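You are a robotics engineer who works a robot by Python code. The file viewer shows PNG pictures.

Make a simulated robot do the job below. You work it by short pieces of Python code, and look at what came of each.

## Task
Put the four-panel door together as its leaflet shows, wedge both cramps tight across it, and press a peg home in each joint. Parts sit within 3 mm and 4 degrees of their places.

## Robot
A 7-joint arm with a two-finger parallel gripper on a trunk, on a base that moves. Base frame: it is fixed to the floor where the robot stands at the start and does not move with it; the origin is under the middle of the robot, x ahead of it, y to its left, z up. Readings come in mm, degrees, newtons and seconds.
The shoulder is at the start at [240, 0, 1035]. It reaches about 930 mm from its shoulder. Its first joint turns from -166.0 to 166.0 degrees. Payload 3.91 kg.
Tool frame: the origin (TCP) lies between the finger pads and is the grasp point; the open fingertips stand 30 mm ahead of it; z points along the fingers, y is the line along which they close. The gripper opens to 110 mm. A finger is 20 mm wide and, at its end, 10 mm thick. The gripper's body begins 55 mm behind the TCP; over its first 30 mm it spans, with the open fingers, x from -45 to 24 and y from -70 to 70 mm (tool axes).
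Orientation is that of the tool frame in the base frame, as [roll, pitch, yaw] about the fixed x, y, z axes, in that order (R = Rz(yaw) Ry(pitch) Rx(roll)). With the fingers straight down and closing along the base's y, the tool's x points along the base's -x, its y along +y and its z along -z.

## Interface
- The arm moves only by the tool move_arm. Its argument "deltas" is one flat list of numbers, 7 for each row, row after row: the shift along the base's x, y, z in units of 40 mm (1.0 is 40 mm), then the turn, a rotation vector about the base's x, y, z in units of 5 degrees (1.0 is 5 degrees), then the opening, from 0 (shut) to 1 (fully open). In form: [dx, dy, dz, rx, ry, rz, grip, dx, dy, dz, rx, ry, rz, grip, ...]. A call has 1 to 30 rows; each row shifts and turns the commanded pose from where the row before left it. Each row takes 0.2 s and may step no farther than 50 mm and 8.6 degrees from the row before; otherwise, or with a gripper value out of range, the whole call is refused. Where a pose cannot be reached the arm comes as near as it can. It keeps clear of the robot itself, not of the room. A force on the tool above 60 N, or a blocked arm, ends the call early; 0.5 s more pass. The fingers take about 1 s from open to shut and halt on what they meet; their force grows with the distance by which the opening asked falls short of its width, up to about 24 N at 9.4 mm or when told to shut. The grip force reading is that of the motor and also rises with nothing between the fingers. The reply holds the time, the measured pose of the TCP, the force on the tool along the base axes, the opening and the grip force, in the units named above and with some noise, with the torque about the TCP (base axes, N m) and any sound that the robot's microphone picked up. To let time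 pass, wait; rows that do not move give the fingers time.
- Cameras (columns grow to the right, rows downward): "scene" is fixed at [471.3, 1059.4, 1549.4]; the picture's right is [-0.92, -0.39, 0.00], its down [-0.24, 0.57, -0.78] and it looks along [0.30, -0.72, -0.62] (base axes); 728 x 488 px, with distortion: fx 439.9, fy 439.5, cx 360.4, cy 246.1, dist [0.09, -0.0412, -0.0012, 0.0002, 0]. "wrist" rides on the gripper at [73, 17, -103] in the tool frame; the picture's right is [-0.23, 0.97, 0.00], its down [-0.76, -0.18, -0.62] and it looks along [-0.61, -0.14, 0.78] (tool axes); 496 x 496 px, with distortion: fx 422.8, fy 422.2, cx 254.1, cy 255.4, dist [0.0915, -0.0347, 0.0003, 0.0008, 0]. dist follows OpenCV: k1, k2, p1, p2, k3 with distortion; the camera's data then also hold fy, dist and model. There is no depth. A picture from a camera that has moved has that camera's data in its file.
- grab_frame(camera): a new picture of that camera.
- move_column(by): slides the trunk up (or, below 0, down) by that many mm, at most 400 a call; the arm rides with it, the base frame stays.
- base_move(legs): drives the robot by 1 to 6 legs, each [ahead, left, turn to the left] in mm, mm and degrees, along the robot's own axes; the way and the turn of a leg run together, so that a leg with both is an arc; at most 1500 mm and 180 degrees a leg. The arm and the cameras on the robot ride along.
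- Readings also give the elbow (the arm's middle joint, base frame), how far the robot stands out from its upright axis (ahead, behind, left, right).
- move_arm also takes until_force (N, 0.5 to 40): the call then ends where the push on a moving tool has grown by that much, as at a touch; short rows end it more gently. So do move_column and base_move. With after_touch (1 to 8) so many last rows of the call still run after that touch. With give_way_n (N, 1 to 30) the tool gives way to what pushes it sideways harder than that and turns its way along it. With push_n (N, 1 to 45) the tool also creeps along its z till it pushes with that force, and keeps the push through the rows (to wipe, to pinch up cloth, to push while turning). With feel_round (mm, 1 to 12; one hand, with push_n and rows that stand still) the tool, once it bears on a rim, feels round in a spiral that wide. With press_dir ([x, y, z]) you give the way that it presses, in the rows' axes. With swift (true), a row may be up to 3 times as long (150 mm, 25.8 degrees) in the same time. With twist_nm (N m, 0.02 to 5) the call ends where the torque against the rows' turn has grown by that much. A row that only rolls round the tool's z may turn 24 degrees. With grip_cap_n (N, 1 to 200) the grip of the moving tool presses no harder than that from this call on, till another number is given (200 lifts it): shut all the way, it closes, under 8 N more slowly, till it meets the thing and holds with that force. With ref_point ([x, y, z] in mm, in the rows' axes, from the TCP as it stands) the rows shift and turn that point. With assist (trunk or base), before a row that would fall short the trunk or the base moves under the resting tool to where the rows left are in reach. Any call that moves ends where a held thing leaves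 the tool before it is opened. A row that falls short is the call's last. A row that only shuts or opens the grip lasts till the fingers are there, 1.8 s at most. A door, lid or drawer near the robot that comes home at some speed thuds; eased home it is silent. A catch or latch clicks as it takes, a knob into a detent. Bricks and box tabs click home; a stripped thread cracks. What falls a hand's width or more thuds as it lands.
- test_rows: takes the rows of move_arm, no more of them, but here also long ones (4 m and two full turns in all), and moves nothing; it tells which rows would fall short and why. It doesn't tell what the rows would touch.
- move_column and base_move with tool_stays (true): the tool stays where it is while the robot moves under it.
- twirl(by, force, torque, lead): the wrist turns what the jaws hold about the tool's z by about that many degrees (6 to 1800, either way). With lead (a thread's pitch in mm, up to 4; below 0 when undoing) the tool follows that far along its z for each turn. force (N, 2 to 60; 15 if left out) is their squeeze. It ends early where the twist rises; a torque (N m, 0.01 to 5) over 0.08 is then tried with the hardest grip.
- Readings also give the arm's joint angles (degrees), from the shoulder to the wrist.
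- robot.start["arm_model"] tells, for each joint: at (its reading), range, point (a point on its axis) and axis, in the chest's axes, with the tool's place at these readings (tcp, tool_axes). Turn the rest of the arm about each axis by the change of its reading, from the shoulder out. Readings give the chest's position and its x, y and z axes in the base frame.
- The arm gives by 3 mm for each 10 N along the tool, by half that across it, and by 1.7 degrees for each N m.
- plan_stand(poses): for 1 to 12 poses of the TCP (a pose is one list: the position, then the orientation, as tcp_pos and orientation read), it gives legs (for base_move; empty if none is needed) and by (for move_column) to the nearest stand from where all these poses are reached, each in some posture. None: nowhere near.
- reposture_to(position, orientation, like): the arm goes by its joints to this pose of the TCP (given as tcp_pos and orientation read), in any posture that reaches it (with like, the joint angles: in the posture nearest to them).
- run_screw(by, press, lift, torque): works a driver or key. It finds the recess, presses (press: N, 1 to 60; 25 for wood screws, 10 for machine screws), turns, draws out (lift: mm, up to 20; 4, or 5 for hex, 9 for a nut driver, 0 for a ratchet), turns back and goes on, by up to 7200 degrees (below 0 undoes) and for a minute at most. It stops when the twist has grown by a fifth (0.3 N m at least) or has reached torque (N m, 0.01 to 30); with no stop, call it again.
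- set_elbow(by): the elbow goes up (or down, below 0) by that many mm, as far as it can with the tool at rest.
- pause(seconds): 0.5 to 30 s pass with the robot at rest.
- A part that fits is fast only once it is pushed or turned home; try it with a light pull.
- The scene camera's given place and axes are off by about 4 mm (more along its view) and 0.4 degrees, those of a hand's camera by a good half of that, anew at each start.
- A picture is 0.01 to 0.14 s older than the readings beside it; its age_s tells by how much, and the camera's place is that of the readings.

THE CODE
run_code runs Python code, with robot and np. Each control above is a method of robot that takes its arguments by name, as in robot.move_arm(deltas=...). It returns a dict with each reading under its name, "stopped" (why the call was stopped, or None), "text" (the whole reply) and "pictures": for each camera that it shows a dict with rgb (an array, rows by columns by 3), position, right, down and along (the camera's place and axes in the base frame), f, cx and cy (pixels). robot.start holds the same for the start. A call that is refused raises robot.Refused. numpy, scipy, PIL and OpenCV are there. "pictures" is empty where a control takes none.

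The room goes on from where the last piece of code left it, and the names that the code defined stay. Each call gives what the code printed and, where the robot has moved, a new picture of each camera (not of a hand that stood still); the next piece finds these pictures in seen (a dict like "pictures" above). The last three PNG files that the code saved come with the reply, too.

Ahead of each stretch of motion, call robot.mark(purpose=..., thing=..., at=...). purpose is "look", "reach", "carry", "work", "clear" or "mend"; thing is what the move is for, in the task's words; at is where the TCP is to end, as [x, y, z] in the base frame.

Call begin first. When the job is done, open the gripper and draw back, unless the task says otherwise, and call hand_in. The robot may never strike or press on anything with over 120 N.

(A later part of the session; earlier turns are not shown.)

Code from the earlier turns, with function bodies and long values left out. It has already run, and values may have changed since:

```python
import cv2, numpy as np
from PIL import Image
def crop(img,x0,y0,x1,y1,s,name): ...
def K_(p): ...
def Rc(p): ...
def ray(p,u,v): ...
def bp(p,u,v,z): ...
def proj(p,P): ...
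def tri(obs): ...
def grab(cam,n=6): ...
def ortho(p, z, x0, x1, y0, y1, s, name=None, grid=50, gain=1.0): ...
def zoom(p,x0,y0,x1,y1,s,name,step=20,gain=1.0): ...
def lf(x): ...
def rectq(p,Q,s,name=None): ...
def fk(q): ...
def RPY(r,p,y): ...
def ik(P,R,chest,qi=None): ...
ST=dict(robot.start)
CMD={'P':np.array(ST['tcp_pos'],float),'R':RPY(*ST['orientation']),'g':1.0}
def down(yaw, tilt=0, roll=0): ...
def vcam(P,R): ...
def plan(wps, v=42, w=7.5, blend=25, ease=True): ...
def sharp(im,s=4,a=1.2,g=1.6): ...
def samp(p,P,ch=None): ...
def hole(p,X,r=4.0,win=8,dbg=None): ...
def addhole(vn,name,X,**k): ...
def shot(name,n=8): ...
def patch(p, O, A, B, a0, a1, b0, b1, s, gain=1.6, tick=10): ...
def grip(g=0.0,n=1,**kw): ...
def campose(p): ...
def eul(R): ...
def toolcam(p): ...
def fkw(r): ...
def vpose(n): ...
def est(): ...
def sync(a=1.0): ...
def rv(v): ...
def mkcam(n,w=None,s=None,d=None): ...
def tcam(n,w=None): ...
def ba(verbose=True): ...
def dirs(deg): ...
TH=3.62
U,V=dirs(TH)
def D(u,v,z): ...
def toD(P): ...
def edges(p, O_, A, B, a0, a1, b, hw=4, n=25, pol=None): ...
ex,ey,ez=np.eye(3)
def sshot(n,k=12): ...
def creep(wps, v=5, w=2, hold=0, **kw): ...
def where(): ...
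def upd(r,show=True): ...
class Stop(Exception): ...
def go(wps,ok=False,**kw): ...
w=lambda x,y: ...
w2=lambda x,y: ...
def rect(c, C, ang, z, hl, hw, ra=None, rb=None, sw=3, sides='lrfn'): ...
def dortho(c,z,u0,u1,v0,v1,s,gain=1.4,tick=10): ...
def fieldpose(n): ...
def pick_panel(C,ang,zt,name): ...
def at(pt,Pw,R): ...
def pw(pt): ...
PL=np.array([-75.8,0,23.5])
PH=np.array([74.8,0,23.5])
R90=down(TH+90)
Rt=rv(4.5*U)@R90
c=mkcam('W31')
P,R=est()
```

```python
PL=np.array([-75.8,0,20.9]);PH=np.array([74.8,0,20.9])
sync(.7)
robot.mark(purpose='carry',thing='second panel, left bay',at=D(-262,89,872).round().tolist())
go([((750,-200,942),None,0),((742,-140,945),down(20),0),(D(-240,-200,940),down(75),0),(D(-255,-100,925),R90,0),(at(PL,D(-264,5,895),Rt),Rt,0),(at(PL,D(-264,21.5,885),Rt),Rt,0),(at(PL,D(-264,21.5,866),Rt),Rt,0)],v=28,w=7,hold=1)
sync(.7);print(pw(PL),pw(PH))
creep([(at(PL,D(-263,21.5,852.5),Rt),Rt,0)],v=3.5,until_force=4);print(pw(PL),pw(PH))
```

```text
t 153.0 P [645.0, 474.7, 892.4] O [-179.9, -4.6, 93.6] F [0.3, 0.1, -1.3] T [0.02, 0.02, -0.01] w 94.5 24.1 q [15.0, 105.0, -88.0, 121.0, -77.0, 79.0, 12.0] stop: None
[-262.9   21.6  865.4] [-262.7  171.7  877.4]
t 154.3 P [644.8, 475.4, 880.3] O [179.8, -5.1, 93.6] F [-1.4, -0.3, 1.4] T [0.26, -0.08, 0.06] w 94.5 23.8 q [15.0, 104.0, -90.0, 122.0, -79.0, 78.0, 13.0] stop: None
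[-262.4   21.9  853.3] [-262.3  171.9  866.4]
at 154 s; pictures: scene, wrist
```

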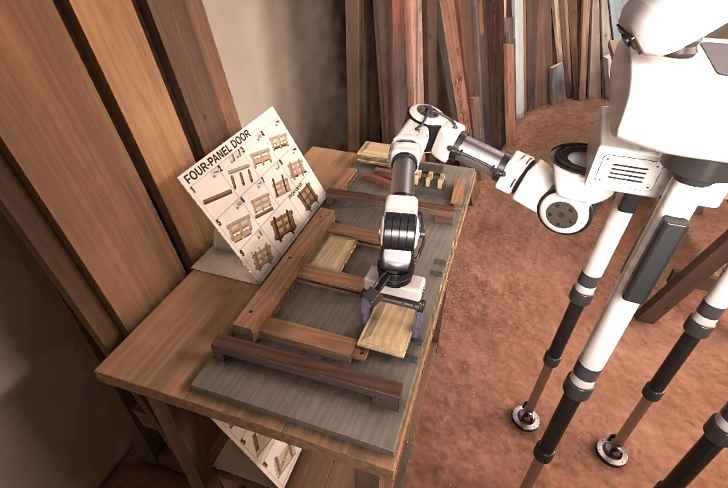

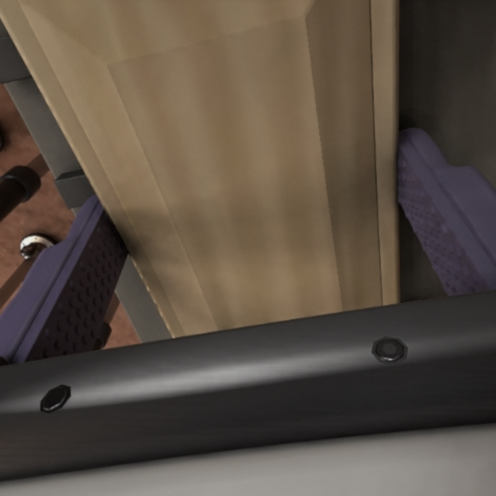

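```python
shot('W34');print(fieldpose('W34'))
creep([(at(PL,D(-263,20,853.8),Rt),Rt,0),(at(PL,D(-263,16.5,853.3),Rt),Rt,0),(at(PL,D(-263,12.6,852),Rt),Rt,0)],v=2.5,hold=1,until_force=6);print(pw(PL),pw(PH))
S=sshot('S12');print([toD(hole(S,D(-227,v,854.8),win=4)[0]).round(2) for v in(179,0,-179)])
```

```text
([np.float64(51.8), np.float64(51.86)], [51.28, -0.15, 0.07])
t 155.7 P [645.1, 467.2, 877.7] O [180.0, -4.6, 93.6] F [1.3, 0.7, -1.7] T [-0.03, 0.0, 0.04] w 94.5 24.4 q [16.0, 104.0, -90.0, 123.0, -79.0, 78.0, 12.0] stop: None
[-263.2   13.9  851. ] [-263.2  164.   863.1]
[array([-227.8,  178.3,  854.8]), array([-224.12,   -3.69,  854.8 ]), array([-225.84, -185.28,  854.8 ])]
at 156 s; pictures: scene, wrist
```

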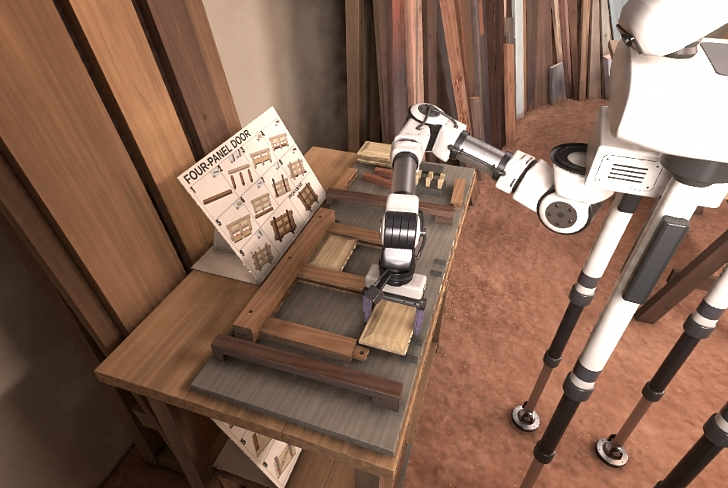

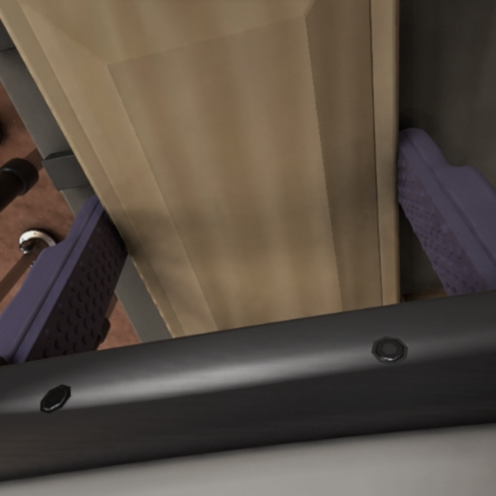

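```python
creep([(at(PL,D(-263,11.6,852),rv(3.2*U)@R90),rv(3.2*U)@R90,0),(at(PL,D(-263,11.6,851.3),R90),R90,0)],v=2.5,w=.8,hold=1,until_force=4);print(pw(PL),pw(PH));where()
shot('W34');print(fieldpose('W34'))
S=sshot('S12');zoom(S,330,290,430,380,10,'b.png',gain=1.2,step=10);
```

```text
t 157.3 P [645.9, 467.1, 873.6] O [179.8, -0.2, 93.6] F [0.4, -0.4, -0.8] T [0.0, -0.01, -0.03] w 94.5 24.1 q [13.0, 105.0, -92.0, 121.0, -78.0, 81.0, 13.0] stop: None
[-262.5   11.8  852.3] [-262.3  162.4  852.6]
door [-262.5   87.5  873.4] [ 1.799e+02 -1.300e-01  9.354e+01] cmd [-263.    87.4  872.2]
([np.float64(51.76), np.float64(51.88)], [51.23, -0.11, 0.04])
at 157 s; pictures: scene, wrist, b.png
```

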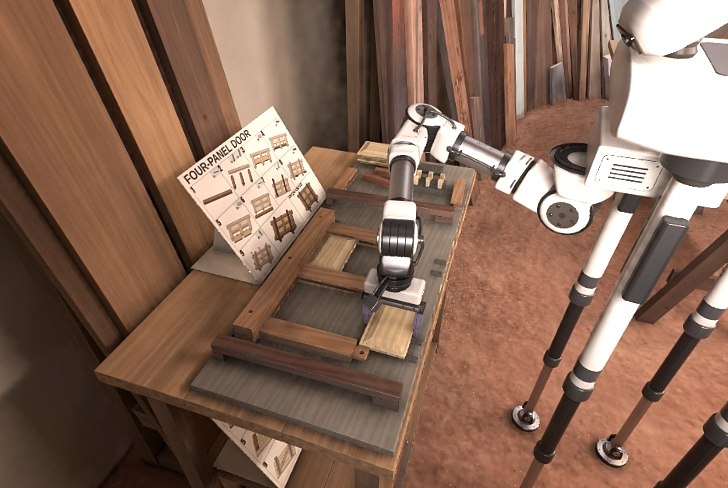

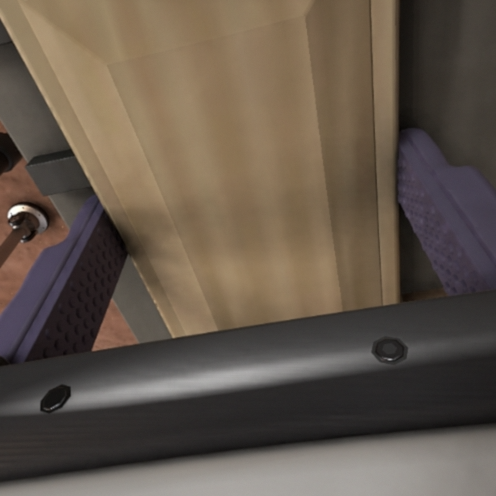

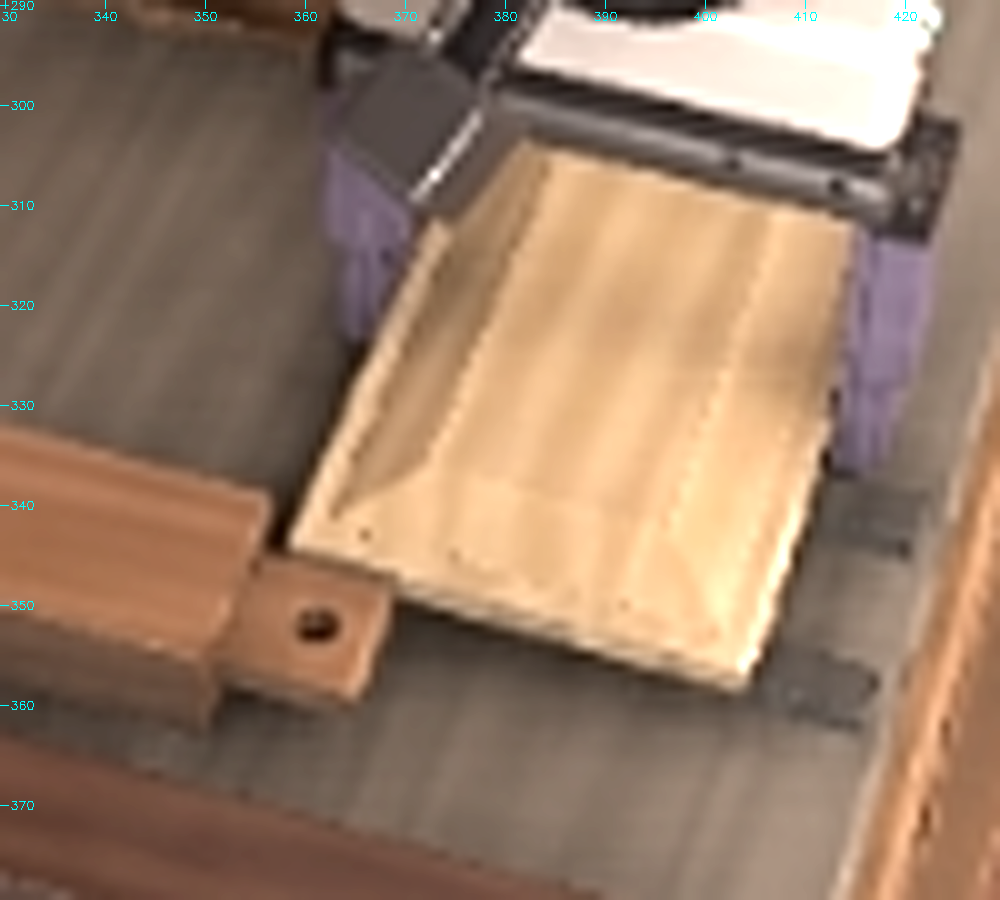

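```python
robot.mark(purpose='work',thing='second panel into the grooves',at=D(-98,89,872).round().tolist())
creep([(D(-263,88,870.3),R90,0)],v=2,hold=2);where()
creep([(D(-240,88.3,870.5),R90,0)],v=2.5,until_force=8);where()
```

```text
t 158.0 P [644.9, 466.8, 871.4] O [179.8, 0.1, 93.7] F [-0.1, 0.3, 1.5] T [-0.18, -0.02, 0.04] w 94.5 24.0 q [12.0, 105.0, -92.0, 120.0, -78.0, 81.0, 13.0] stop: None
    ['mean force: [-0.3, 0.12, 1.03]']
door [-263.1   87.9  871.7] [1.7982e+02 1.6000e-01 9.3650e+01] cmd [-263.    88.   870.3]
t 160.3 P [667.2, 470.9, 871.6] O [179.7, -0.1, 93.5] F [-1.3, -0.7, 2.6] T [0.02, 0.02, -0.01] w 94.5 23.5 q [13.0, 105.0, -92.0, 117.0, -78.0, 81.0, 9.0] stop: None
door [-240.6   89.3  871.8] [ 1.7985e+02 -6.0000e-02  9.3520e+01] cmd [-240.    88.3  870.5]
at 160 s; pictures: scene, wrist
```

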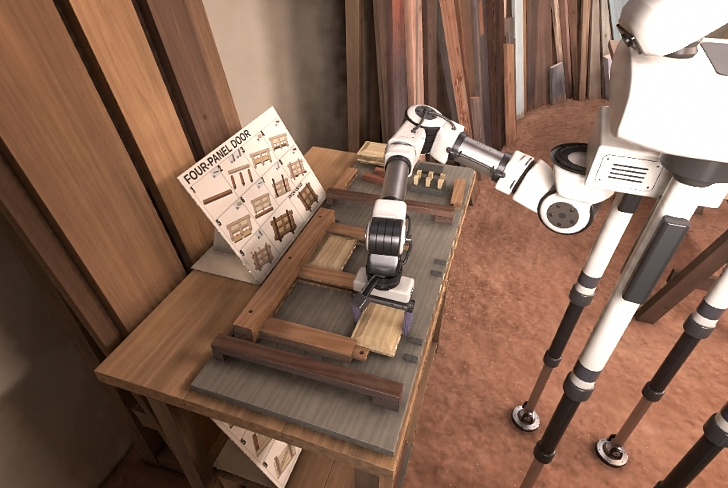

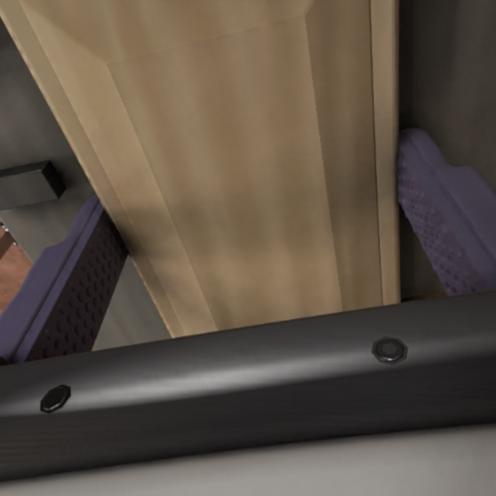

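```python
creep([(D(-228,88.6,871.3),None,0),(D(-99,89.5,871.3),None,0)],v=5,until_force=10);where()
if ST['stopped']: raise Stop('force')
sync(.7);grip(.95)
go([(D(-98,90,903),None,.95),(D(-125,90,908),down(TH+60),.85),(D(-163,90,906),down(TH+8),.62),(D(-165,90,898),down(TH),.62),(D(-165,90,875),None,.62)],v=24,w=8)
sync(.6);where()
creep([(D(-115,90,874),down(TH),None)],v=5,until_force=8);where()
shot('W35');c=mkcam('W35')
Image.fromarray(dortho(c,853.5,-160,-45,15,165,6,gain=1.5)).save('a.png')
print(edges(c,D(0,90,853.5),V,U,-25,25,-104))
```

```text
t 166.5 P [807.2, 478.3, 871.7] O [179.8, 0.0, 93.8] F [-0.1, 0.1, 1.7] T [-0.01, 0.04, 0.03] w 94.5 23.6 q [10.0, 102.0, -95.0, 93.0, -78.0, 84.0, -12.0] stop: None
door [-100.1   88.2  871.3] [ 1.799e+02 -7.000e-02  9.369e+01] cmd [-99.   89.5 871.3]
t 167.3 P [807.4, 477.7, 869.4] O [179.8, 0.0, 93.8] F [-1.2, 1.0, -0.5] T [-0.06, 0.01, 0.01] w 104.8 0.0 q [10.0, 102.0, -95.0, 93.0, -78.0, 84.0, -12.0] stop: None
    ['mean force: [-0.07, -0.09, 1.1]']
t 170.9 P [741.4, 475.5, 876.9] O [179.8, 0.2, 3.9] F [-0.5, -0.6, 0.5] T [0.01, -0.01, 0.0] w 68.5 0.0 q [12.0, 108.0, -97.0, 105.0, -74.0, 79.0, 86.0] stop: None
door [-166.6   90.2  876.5] [179.81   0.22   3.83] cmd [-165.9   90.1  875.9]
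t 173.5 P [794.1, 479.0, 872.9] O [179.8, -0.2, 3.9] F [0.1, 0.3, 0.1] T [0.02, -0.03, 0.01] w 68.5 0.0 q [10.0, 106.0, -99.0, 96.0, -74.0, 80.0, 79.0] stop: None
door [-114.3   90.7  872.8] [ 1.7989e+02 -1.5000e-01  3.8600e+00] cmd [-115.   90.  874.]
[-1.0399e+02 -2.1000e-01  3.0000e-02]
at 174 s; pictures: scene, wrist, a.png
```

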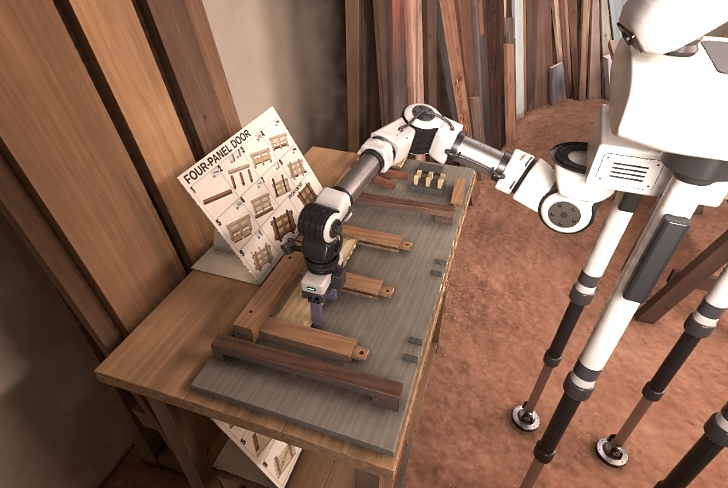

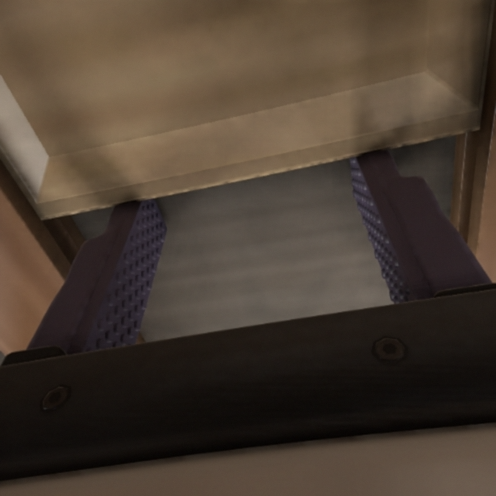

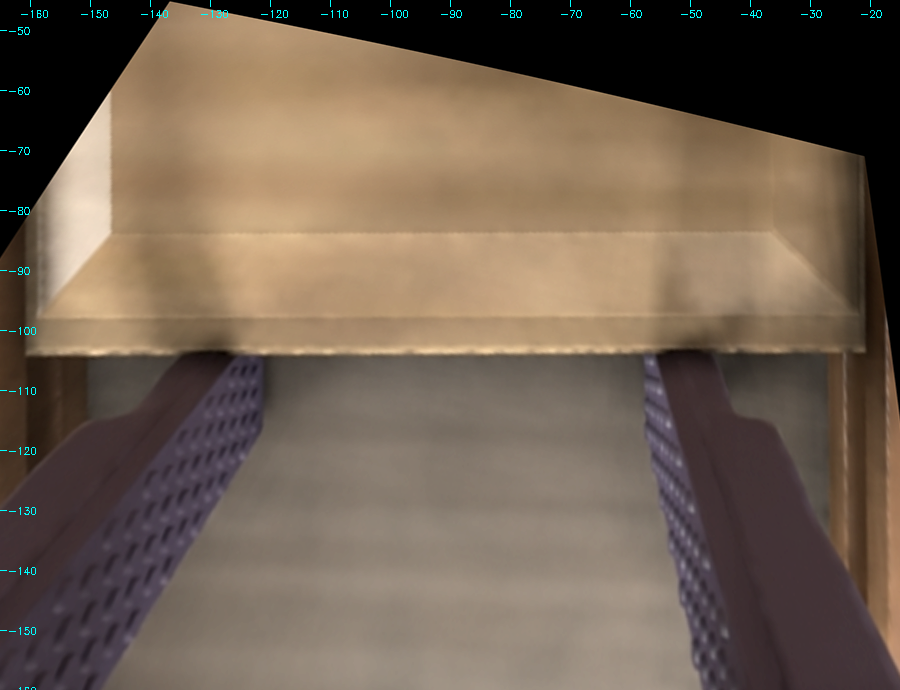

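```python
def railends(n='Sx'):
    S=sshot(n);o=[toD(hole(S,D(-227,v,854.8),win=5)[0]).round(1)[:2].tolist() for v in(179,0,-179)];print('rail ends',o);return o
robot.mark(purpose='reach',thing='first muntin',at=[634,-95,873])
sync(.7)
go([(D(-121,90,885),None,.62),(D(-130,60,945),None,.6),((680,0,985),down(75),.45),((634,-85,985),down(97),.4)],v=46,w=8,hold=1)
shot('W36');c=mkcam('W36');railends()
ortho(c,863.3,570,720,-220,0,5.5,'a.png',gain=1.3,grid=10)
print(rect(c,(633,-95),97.2,863.3,67.5,16,ra=(-55,35),rb=(-10,10),sides='lrn',sw=4))
```

```text
t 177.7 P [634.1, -85.2, 984.9] O [179.8, 0.2, 96.7] F [-0.3, -0.9, 0.1] T [0.03, 0.03, 0.03] w 46.6 0.1 q [107.0, 101.0, -70.0, 125.0, -69.0, 99.0, -75.0] stop: None
rail ends [[-227.6, 178.6], [-227.7, -1.5], [-228.8, -177.8]]
{'l': [15.93, 0.24, 0.05], 'r': [-16.04, 0.25, 0.03], 'n': [-67.41, 0.65, 0.1]}
at 178 s; pictures: scene, wrist, a.png
```

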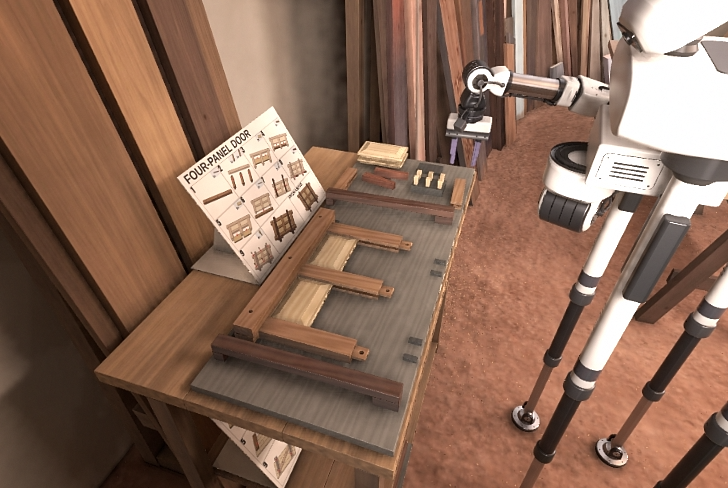

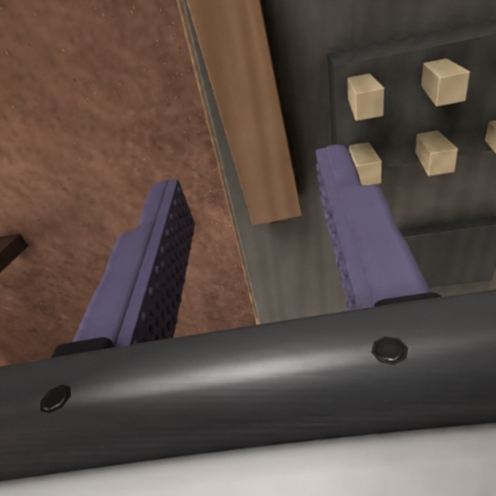

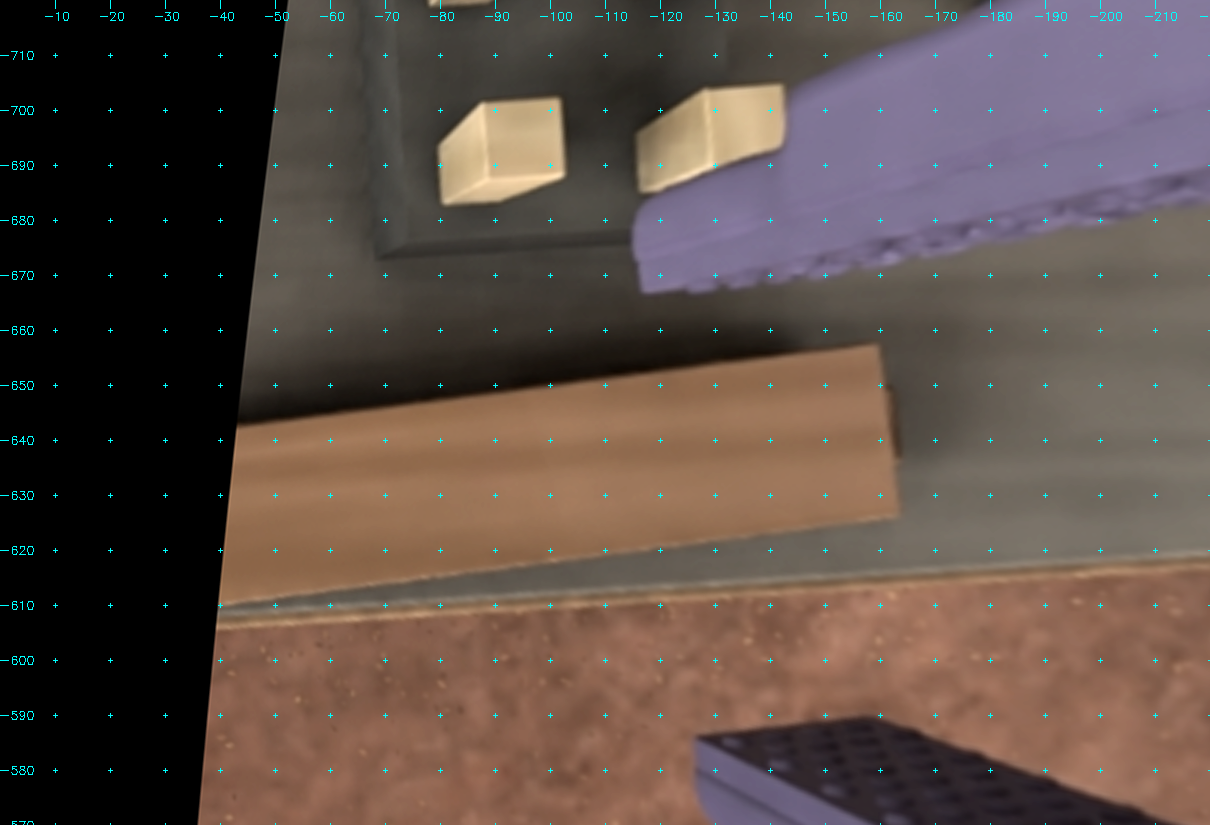

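```python
A,B=dirs(97.45);G=np.array([633,-95,0])+13*A
sync(.7)
go([((G[0],G[1],925),down(97.45),.38),((G[0],G[1],903),None,.38)],v=30)
sync(.7);print(CMD['P'].round(1),G)
creep([((G[0],G[1],872.5),down(97.45),.38)],v=5,until_force=5)
if ST['stopped']: raise Stop('touch')
grip(0,n=2);P,R=est();print(P.round(1),eul(R))
def munt(n,zt):
    t=tcam(n);return [edges(t,(0,0,zt),ex,ey,-25,40,16).tolist(),edges(t,(0,0,zt),ex,ey,-25,40,-16).tolist(),edges(t,(0,0,zt),ey,ex,-14,4,54.5,hw=4).tolist()]
shot('W37');print(munt('W37',P[2]-863.3))
```

```text
t 179.1 P [631.3, -84.0, 902.8] O [180.0, -0.2, 97.2] F [0.5, 0.1, 0.1] T [0.0, -0.03, 0.01] w 42.3 0.0 q [108.0, 95.0, -80.0, 130.0, -79.0, 94.0, -74.0] stop: None
[631.  -83.6 903.1] [631.31440773 -82.10974094   0.        ]
t 180.9 P [631.4, -82.1, 873.7] O [-179.6, -0.2, 97.8] F [-1.1, -0.4, 0.3] T [-0.04, 0.0, 0.01] w 42.3 0.1 q [108.0, 94.0, -84.0, 131.0, -83.0, 92.0, -74.0] stop: None
t 182.1 P [631.2, -82.0, 873.6] O [-179.6, 0.1, 97.7] F [0.5, -0.6, 0.1] T [0.05, 0.03, 0.0] w 31.4 23.9 q [108.0, 94.0, -84.0, 131.0, -83.0, 92.0, -74.0] stop: None
    ['mean force: [0.14, -0.38, 0.2]']
[631.2 -82.1 873.8] [-1.7964e+02  1.2000e-01  9.7700e+01]
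[[15.28, 0.79, 0.1], [-17.74, 2.87, 0.43], [56.01, 0.36, 0.05]]
at 182 s; pictures: scene, wrist
```

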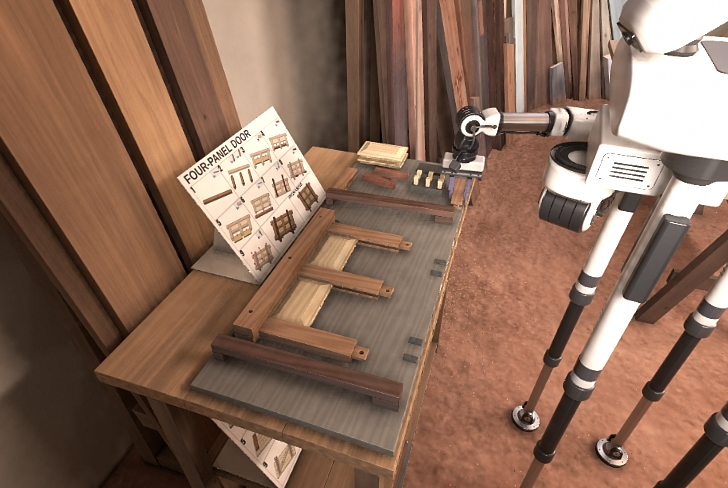

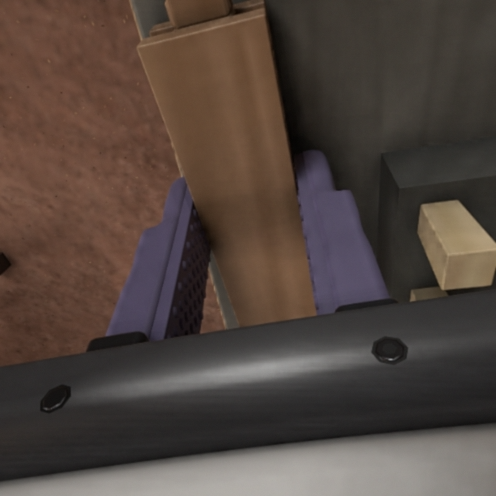

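```python
Image.fromarray(patch(tcam('W37'),(0,0,10.3),ey,ex,-30,30,30,70,12,gain=1.6,tick=5)).save('a.png')
sync(.7);zg=873.6
robot.mark(purpose='carry',thing='first muntin, left bay',at=D(-258,101.5,zg).round().tolist())
go([((G[0],G[1],900),None,0)],v=12)
go([((G[0]+6,G[1]+15,932),None,0),(D(-262,-290,932),R90,0),(D(-260,40,915),None,0),(D(-262,101.5,902),None,0),(D(-262,101.5,zg+4),None,0)],v=28,hold=1)
sync(.7);where()
creep([(D(-260,101.5,zg-.4),R90,0)],v=2.5,hold=2);where()
shot('W38');print(munt('W38',10.3))
S=sshot('S12');zoom(S,330,280,430,370,10,'b.png',gain=1.2,step=10);
```

```text
t 183.4 P [631.3, -80.7, 899.3] O [-179.6, 0.1, 97.7] F [-0.1, -0.5, -0.8] T [0.0, 0.02, 0.04] w 31.4 24.0 q [107.0, 96.0, -81.0, 131.0, -80.0, 94.0, -74.0] stop: None
t 188.8 P [643.5, 482.1, 877.9] O [179.7, -0.1, 93.8] F [-0.6, -0.1, -0.8] T [0.01, 0.0, 0.01] w 31.4 24.1 q [10.0, 108.0, -93.0, 119.0, -76.0, 79.0, 13.0] stop: None
door [-264.2  102.6  877.5] [ 1.7975e+02 -1.1000e-01  9.3790e+01] cmd [-263.5  102.3  877.5]
t 189.9 P [648.0, 481.9, 873.6] O [-179.9, 0.0, 93.5] F [-1.4, 0.6, 1.5] T [-0.07, 0.06, -0.05] w 31.4 23.8 q [10.0, 107.0, -94.0, 118.0, -76.0, 79.0, 12.0] stop: None
    ['mean force: [-0.21, 0.95, 1.25]']
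door [-258.9  101.3  873.8] [-1.7982e+02  8.0000e-02  9.3470e+01] cmd [-260.   101.5  873.2]
[[15.29, 0.75, 0.07], [-15.73, -0.35, 0.17], [55.14, 0.35, 0.03]]
at 190 s; pictures: scene, wrist, a.png, b.png
```

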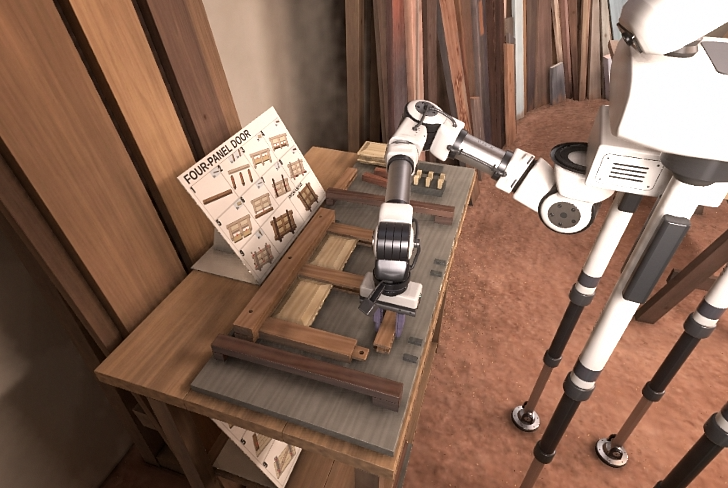

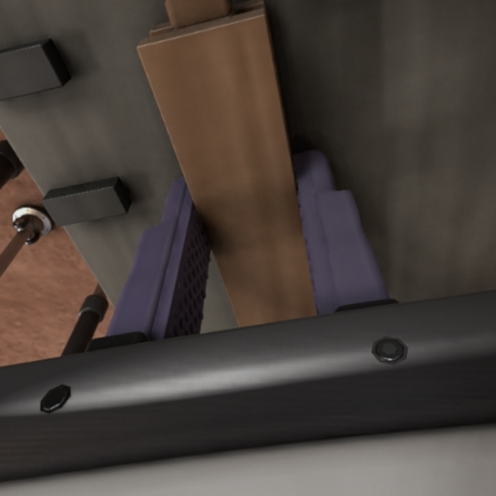

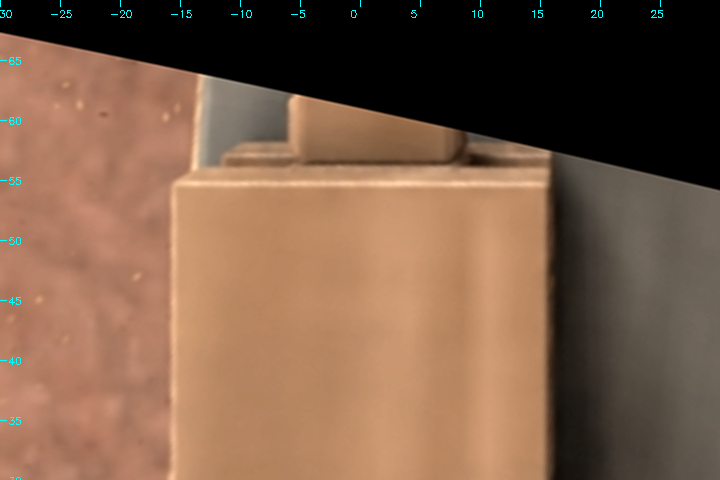

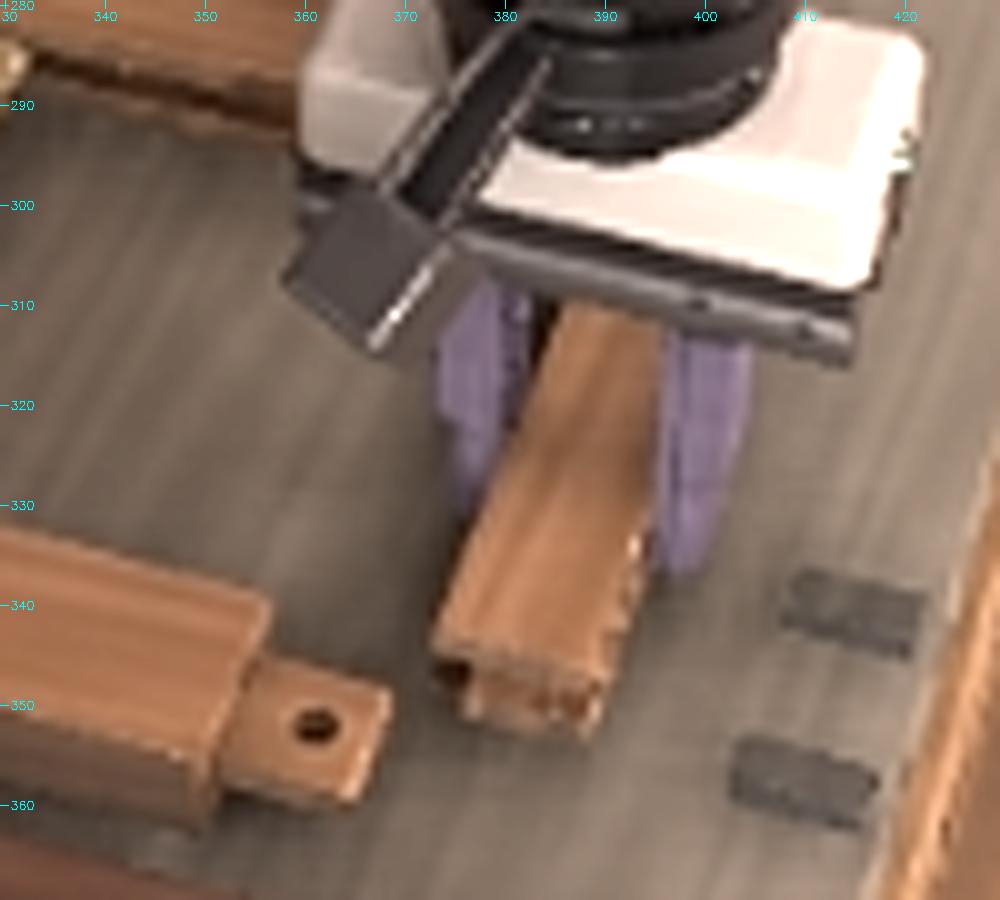

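```python
robot.mark(purpose='work',thing='first muntin into the grooves',at=D(-138,102,874).round().tolist())
creep([(D(-255,101.3,873.2),R90,0),(D(-205,101.3,873.2),None,0)],v=3.5,until_force=7);where()
if ST['stopped']: raise Stop('force')
creep([(D(-195,101.5,873.5),None,0),(D(-139,102.0,873.5),None,0)],v=5,until_force=9);where()
```

```text
t 193.8 P [703.2, 485.3, 873.8] O [-179.9, 0.0, 93.5] F [-0.7, -0.2, -0.1] T [0.0, 0.01, 0.0] w 31.4 24.0 q [11.0, 106.0, -95.0, 110.0, -76.0, 80.0, 3.0] stop: None
door [-203.9  102.2  874.3] [-1.7991e+02  2.0000e-02  9.3500e+01] cmd [-205.   101.3  873.2]
t 197.2 P [769.0, 490.0, 874.2] O [-179.9, 0.0, 93.5] F [-1.9, -1.3, 5.0] T [-0.09, 0.13, -0.03] w 31.4 23.8 q [10.0, 104.0, -96.0, 98.0, -76.0, 82.0, -7.0] stop: None
door [-138.4  102.1  874.3] [-1.7983e+02 -4.0000e-02  9.3540e+01] cmd [-139.   102.   873.5]
at 197 s; pictures: scene, wrist
```

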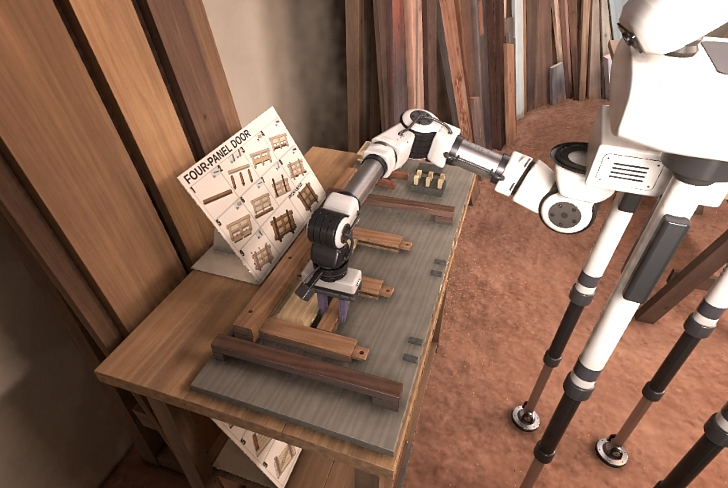

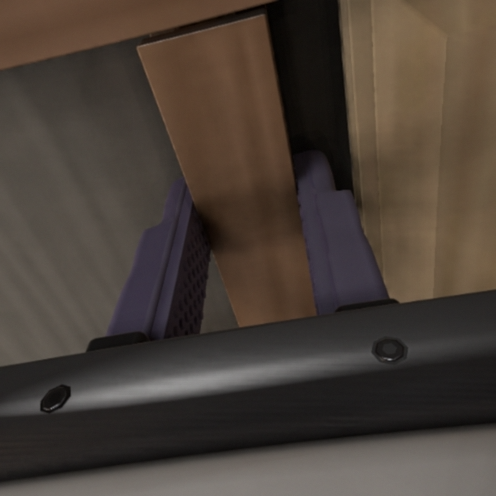

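```python
def push_muntin(vc,name):
    sync(.7);u,v,z=toD(CMD['P'])
    grip(.365)
    go([(D(u,v,901),None,None),(D(u-15,(v+vc)/2,905),None,None),(D(-190,vc,902),R90,None),(D(-191,vc,876),None,None)],v=16)
    sync(.6);where()
    creep([(D(-161,vc,875.5),R90,None)],v=4,until_force=8);where()
    shot(name);c=mkcam(name)
    print('rear',edges(c,D(0,vc,863.3),V,U,18,48,-130,hw=4),'front',edges(c,D(0,vc,863.3),V,U,18,40,-98,hw=4))
    Image.fromarray(dortho(c,863.3,-170,-70,vc-50,vc+75,7,gain=1.6)).save('a.png')
push_muntin(89.5,'W39')
```

```text
t 198.3 P [769.0, 489.9, 874.2] O [-179.9, 0.0, 93.5] F [0.5, -0.1, 1.1] T [0.04, -0.01, -0.03] w 40.4 0.0 q [10.0, 104.0, -96.0, 99.0, -76.0, 82.0, -7.0] stop: None
    ['mean force: [-0.04, 0.26, 0.25]']
t 200.5 P [718.2, 472.1, 874.0] O [-179.9, 0.0, 93.5] F [0.9, 0.6, 0.6] T [0.04, 0.01, 0.0] w 40.4 0.0 q [13.0, 106.0, -95.0, 109.0, -76.0, 80.0, 1.0] stop: None
door [-189.8   88.1  874.5] [-1.7984e+02  1.0000e-02  9.3480e+01] cmd [-190.3   88.6  875.1]
t 202.6 P [747.3, 475.2, 875.6] O [-179.9, 0.0, 93.5] F [0.7, 0.6, 0.4] T [0.0, -0.02, 0.01] w 40.4 0.1 q [12.0, 105.0, -95.0, 104.0, -76.0, 81.0, -4.0] stop: None
door [-160.5   89.3  875.1] [-179.88   -0.     93.51] cmd [-161.    89.5  875.5]
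rear [-1.3087e+02  5.9000e-01  6.0000e-02] front [-9.881e+01  4.800e-01  3.000e-02]
at 203 s; pictures: scene, wrist, a.png
```

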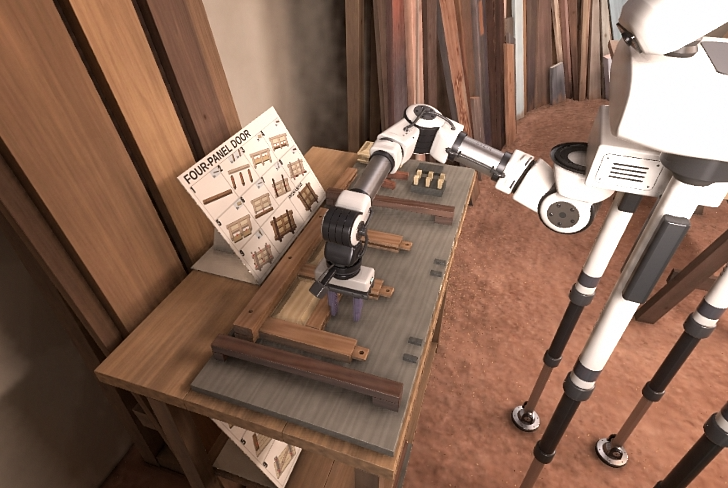

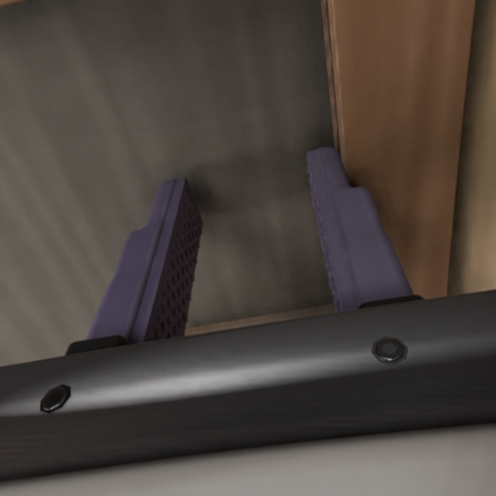

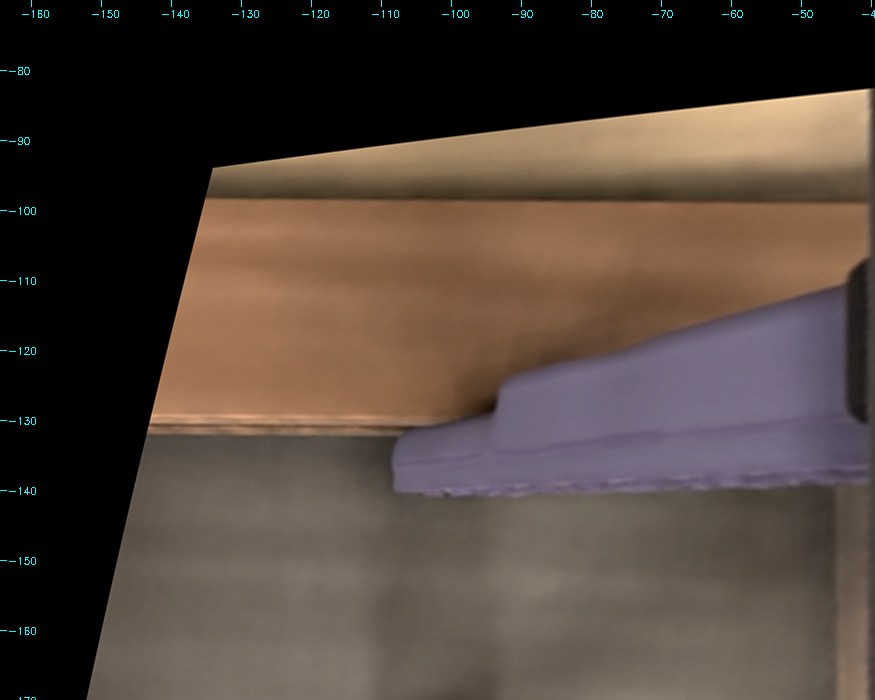

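```python
robot.mark(purpose='reach',thing='second muntin',at=[968,-25,873])
sync(.7)
go([(D(-166,89.5,888),None,None),(D(-150,60,950),None,None),((900,60,985),down(93),None),((955,-20,990),down(93),.4)],v=46,hold=1)
shot('W40');c=mkcam('W40');railends()
ortho(c,863.3,860,1030,-200,40,5,'a.png',gain=1.3,grid=10);
```

```text
t 206.1 P [954.6, -17.8, 988.6] O [179.9, -0.1, 93.2] F [0.9, -0.7, 0.1] T [-0.03, 0.01, -0.01] w 43.5 0.1 q [52.0, 104.0, -84.0, 68.0, -79.0, 100.0, -75.0] stop: None
rail ends [[-227.6, 178.7], [-227.8, -1.6], [-228.6, -177.8]]
at 206 s; pictures: scene, wrist, a.png
```

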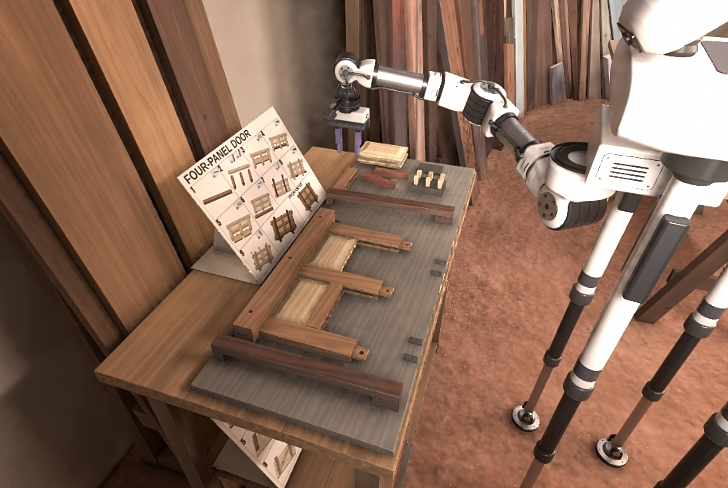

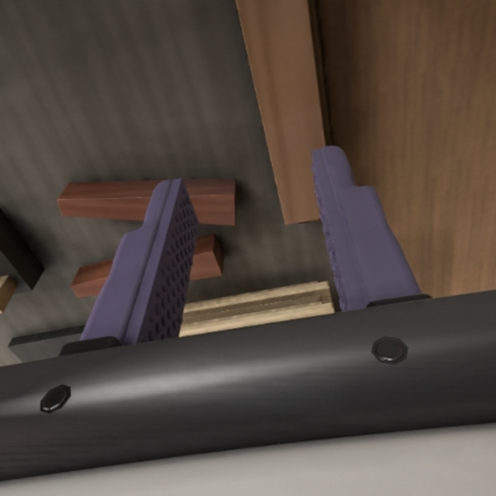

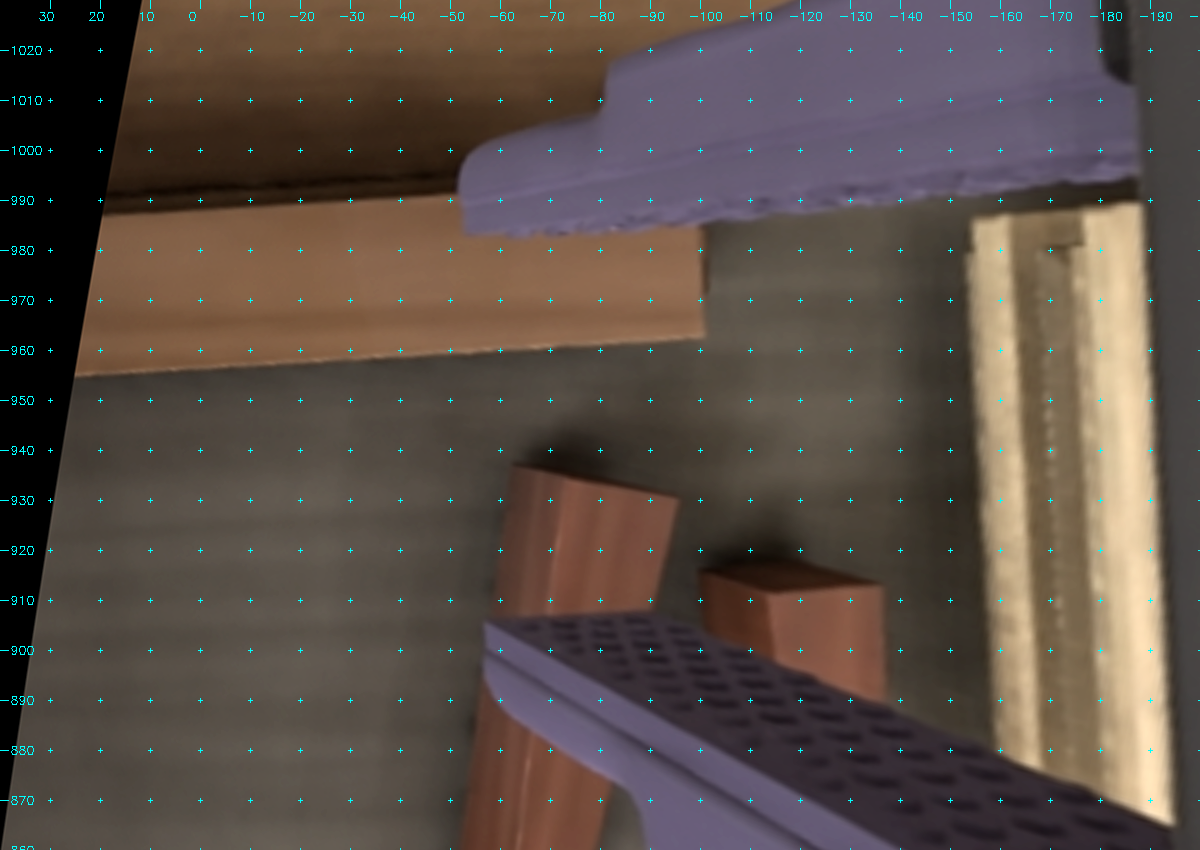

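```python
r_=rect(c,(974.3,-32.6),93.5,863.3,67.5,16,ra=(-15,45),rb=(8,14),sides='lrn',sw=3);print(r_)
A,B=dirs(93.5+r_['l'][1]);Cm=np.array([974.3,-32.6,0])+B*(r_['l'][0]+r_['r'][0])/2+A*(r_['n'][0]+11*np.radians(r_['n'][1])+67.4);G=Cm+13*A;ang=93.5+r_['l'][1];print(Cm,ang)
sync(.7)
go([((G[0],G[1],925),down(ang),.4),((G[0],G[1],900),None,.4)],v=30)
sync(.7)
creep([((G[0],G[1],872.5),down(ang),.4)],v=5,until_force=5)
if ST['stopped']: raise Stop('touch')
grip(0,n=2);P,R=est();print(P.round(1),eul(R))
shot('W41');print(munt('W41',P[2]-863.3))
Image.fromarray(patch(tcam('W41'),(0,0,P[2]-863.3),ey,ex,-30,30,30,70,12,gain=1.6,tick=5)).save('a.png')
```

```text
{'l': [16.14, 0.03, 0.05], 'r': [-15.65, 0.07, 0.04], 'n': [-67.44, -0.37, 0.01]}
[974.06230139 -32.72590917   0.        ] 93.53
t 207.6 P [971.7, -21.2, 902.7] O [179.9, 0.0, 93.7] F [0.1, -0.2, 0.4] T [-0.02, -0.01, 0.01] w 43.5 0.0 q [51.0, 97.0, -89.0, 68.0, -83.0, 93.0, -76.0] stop: None
t 209.2 P [975.8, -19.6, 872.5] O [179.9, 0.0, 93.7] F [0.5, 0.5, -0.1] T [0.04, 0.0, 0.01] w 43.5 0.1 q [50.0, 95.0, -91.0, 68.0, -85.0, 91.0, -76.0] stop: None
t 210.4 P [975.6, -19.6, 872.6] O [179.9, 0.0, 93.3] F [0.0, 0.7, -0.2] T [0.03, 0.03, 0.02] w 31.5 23.6 q [50.0, 95.0, -91.0, 68.0, -85.0, 91.0, -76.0] stop: None
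    ['mean force: [0.02, 0.03, -0.1]']
[975.1 -20.3 873. ] [1.7995e+02 2.0000e-02 9.3270e+01]
[[15.41, 0.54, 0.09], [-16.02, 0.34, 0.11], [55.51, 0.08, 0.01]]
at 210 s; pictures: scene, wrist, a.png
```

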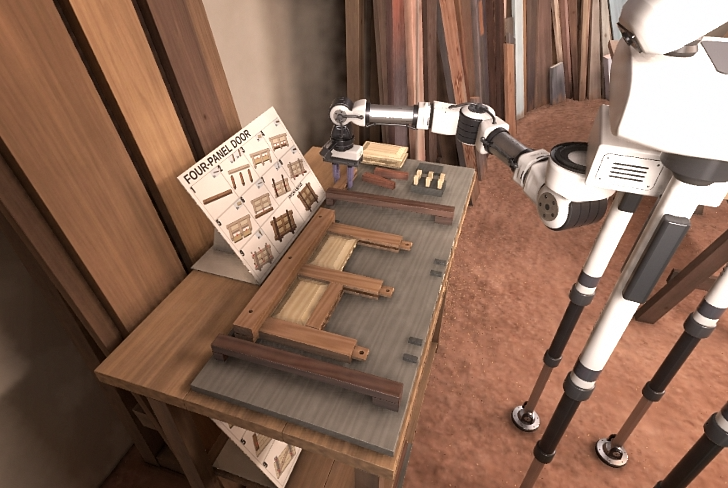

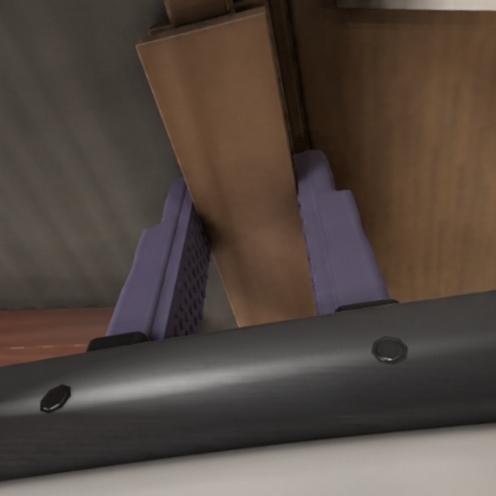

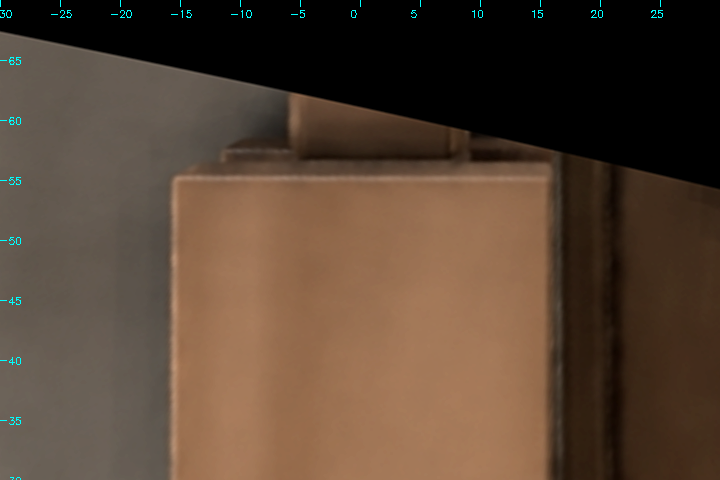

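```python
sync(.7);zg=872.8
MH=np.array([62.9,0,21.3]);ML=np.array([-86.9,0,21.3]);Ry=down(TH+90-5)
robot.mark(purpose='carry',thing='second muntin, right bay',at=D(-245,-77,zg).round().tolist())
go([(CMD['P']+[0,0,26],None,0)],v=12)
go([((955,-15,932),None,0),((800,60,932),R90,0),(D(-250,-190,925),None,0),(D(-262,-81,908),Ry,0),(D(-262,-81,zg+4),None,0)],v=28,hold=1)
sync(.7);where()
creep([(D(-258,-81,zg),Ry,0),(D(-245,-80.8,zg),Ry,0)],v=3.5,hold=1,until_force=6);where();print(pw(MH),pw(ML))
```

```text
t 211.9 P [973.3, -21.2, 900.8] O [179.9, 0.0, 93.3] F [0.6, -0.4, -0.4] T [0.0, 0.01, 0.03] w 31.5 24.3 q [50.0, 97.0, -90.0, 67.0, -84.0, 93.0, -76.0] stop: None
t 216.7 P [656.8, 300.2, 877.1] O [179.8, 0.3, 88.6] F [-0.6, -0.3, -0.8] T [0.01, -0.01, -0.01] w 31.5 23.9 q [44.0, 108.0, -88.0, 138.0, -77.0, 79.0, 4.0] stop: None
door [-261.8  -79.5  876.5] [179.83   0.23  88.6 ] cmd [-261.8  -80.   876.6]
t 218.3 P [674.1, 299.9, 873.2] O [179.9, -0.2, 88.7] F [-0.4, -1.0, 0.5] T [-0.03, -0.01, 0.04] w 31.5 23.9 q [44.0, 107.0, -89.0, 135.0, -77.0, 79.0, 1.0] stop: None
door [-245.   -81.1  873.3] [ 1.7999e+02 -1.5000e-01  8.8580e+01] cmd [-245.   -80.8  872.8]
[-239.5  -18.4  852.1] [-252.6 -167.6  851.8]
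at 218 s; pictures: scene, wrist
```

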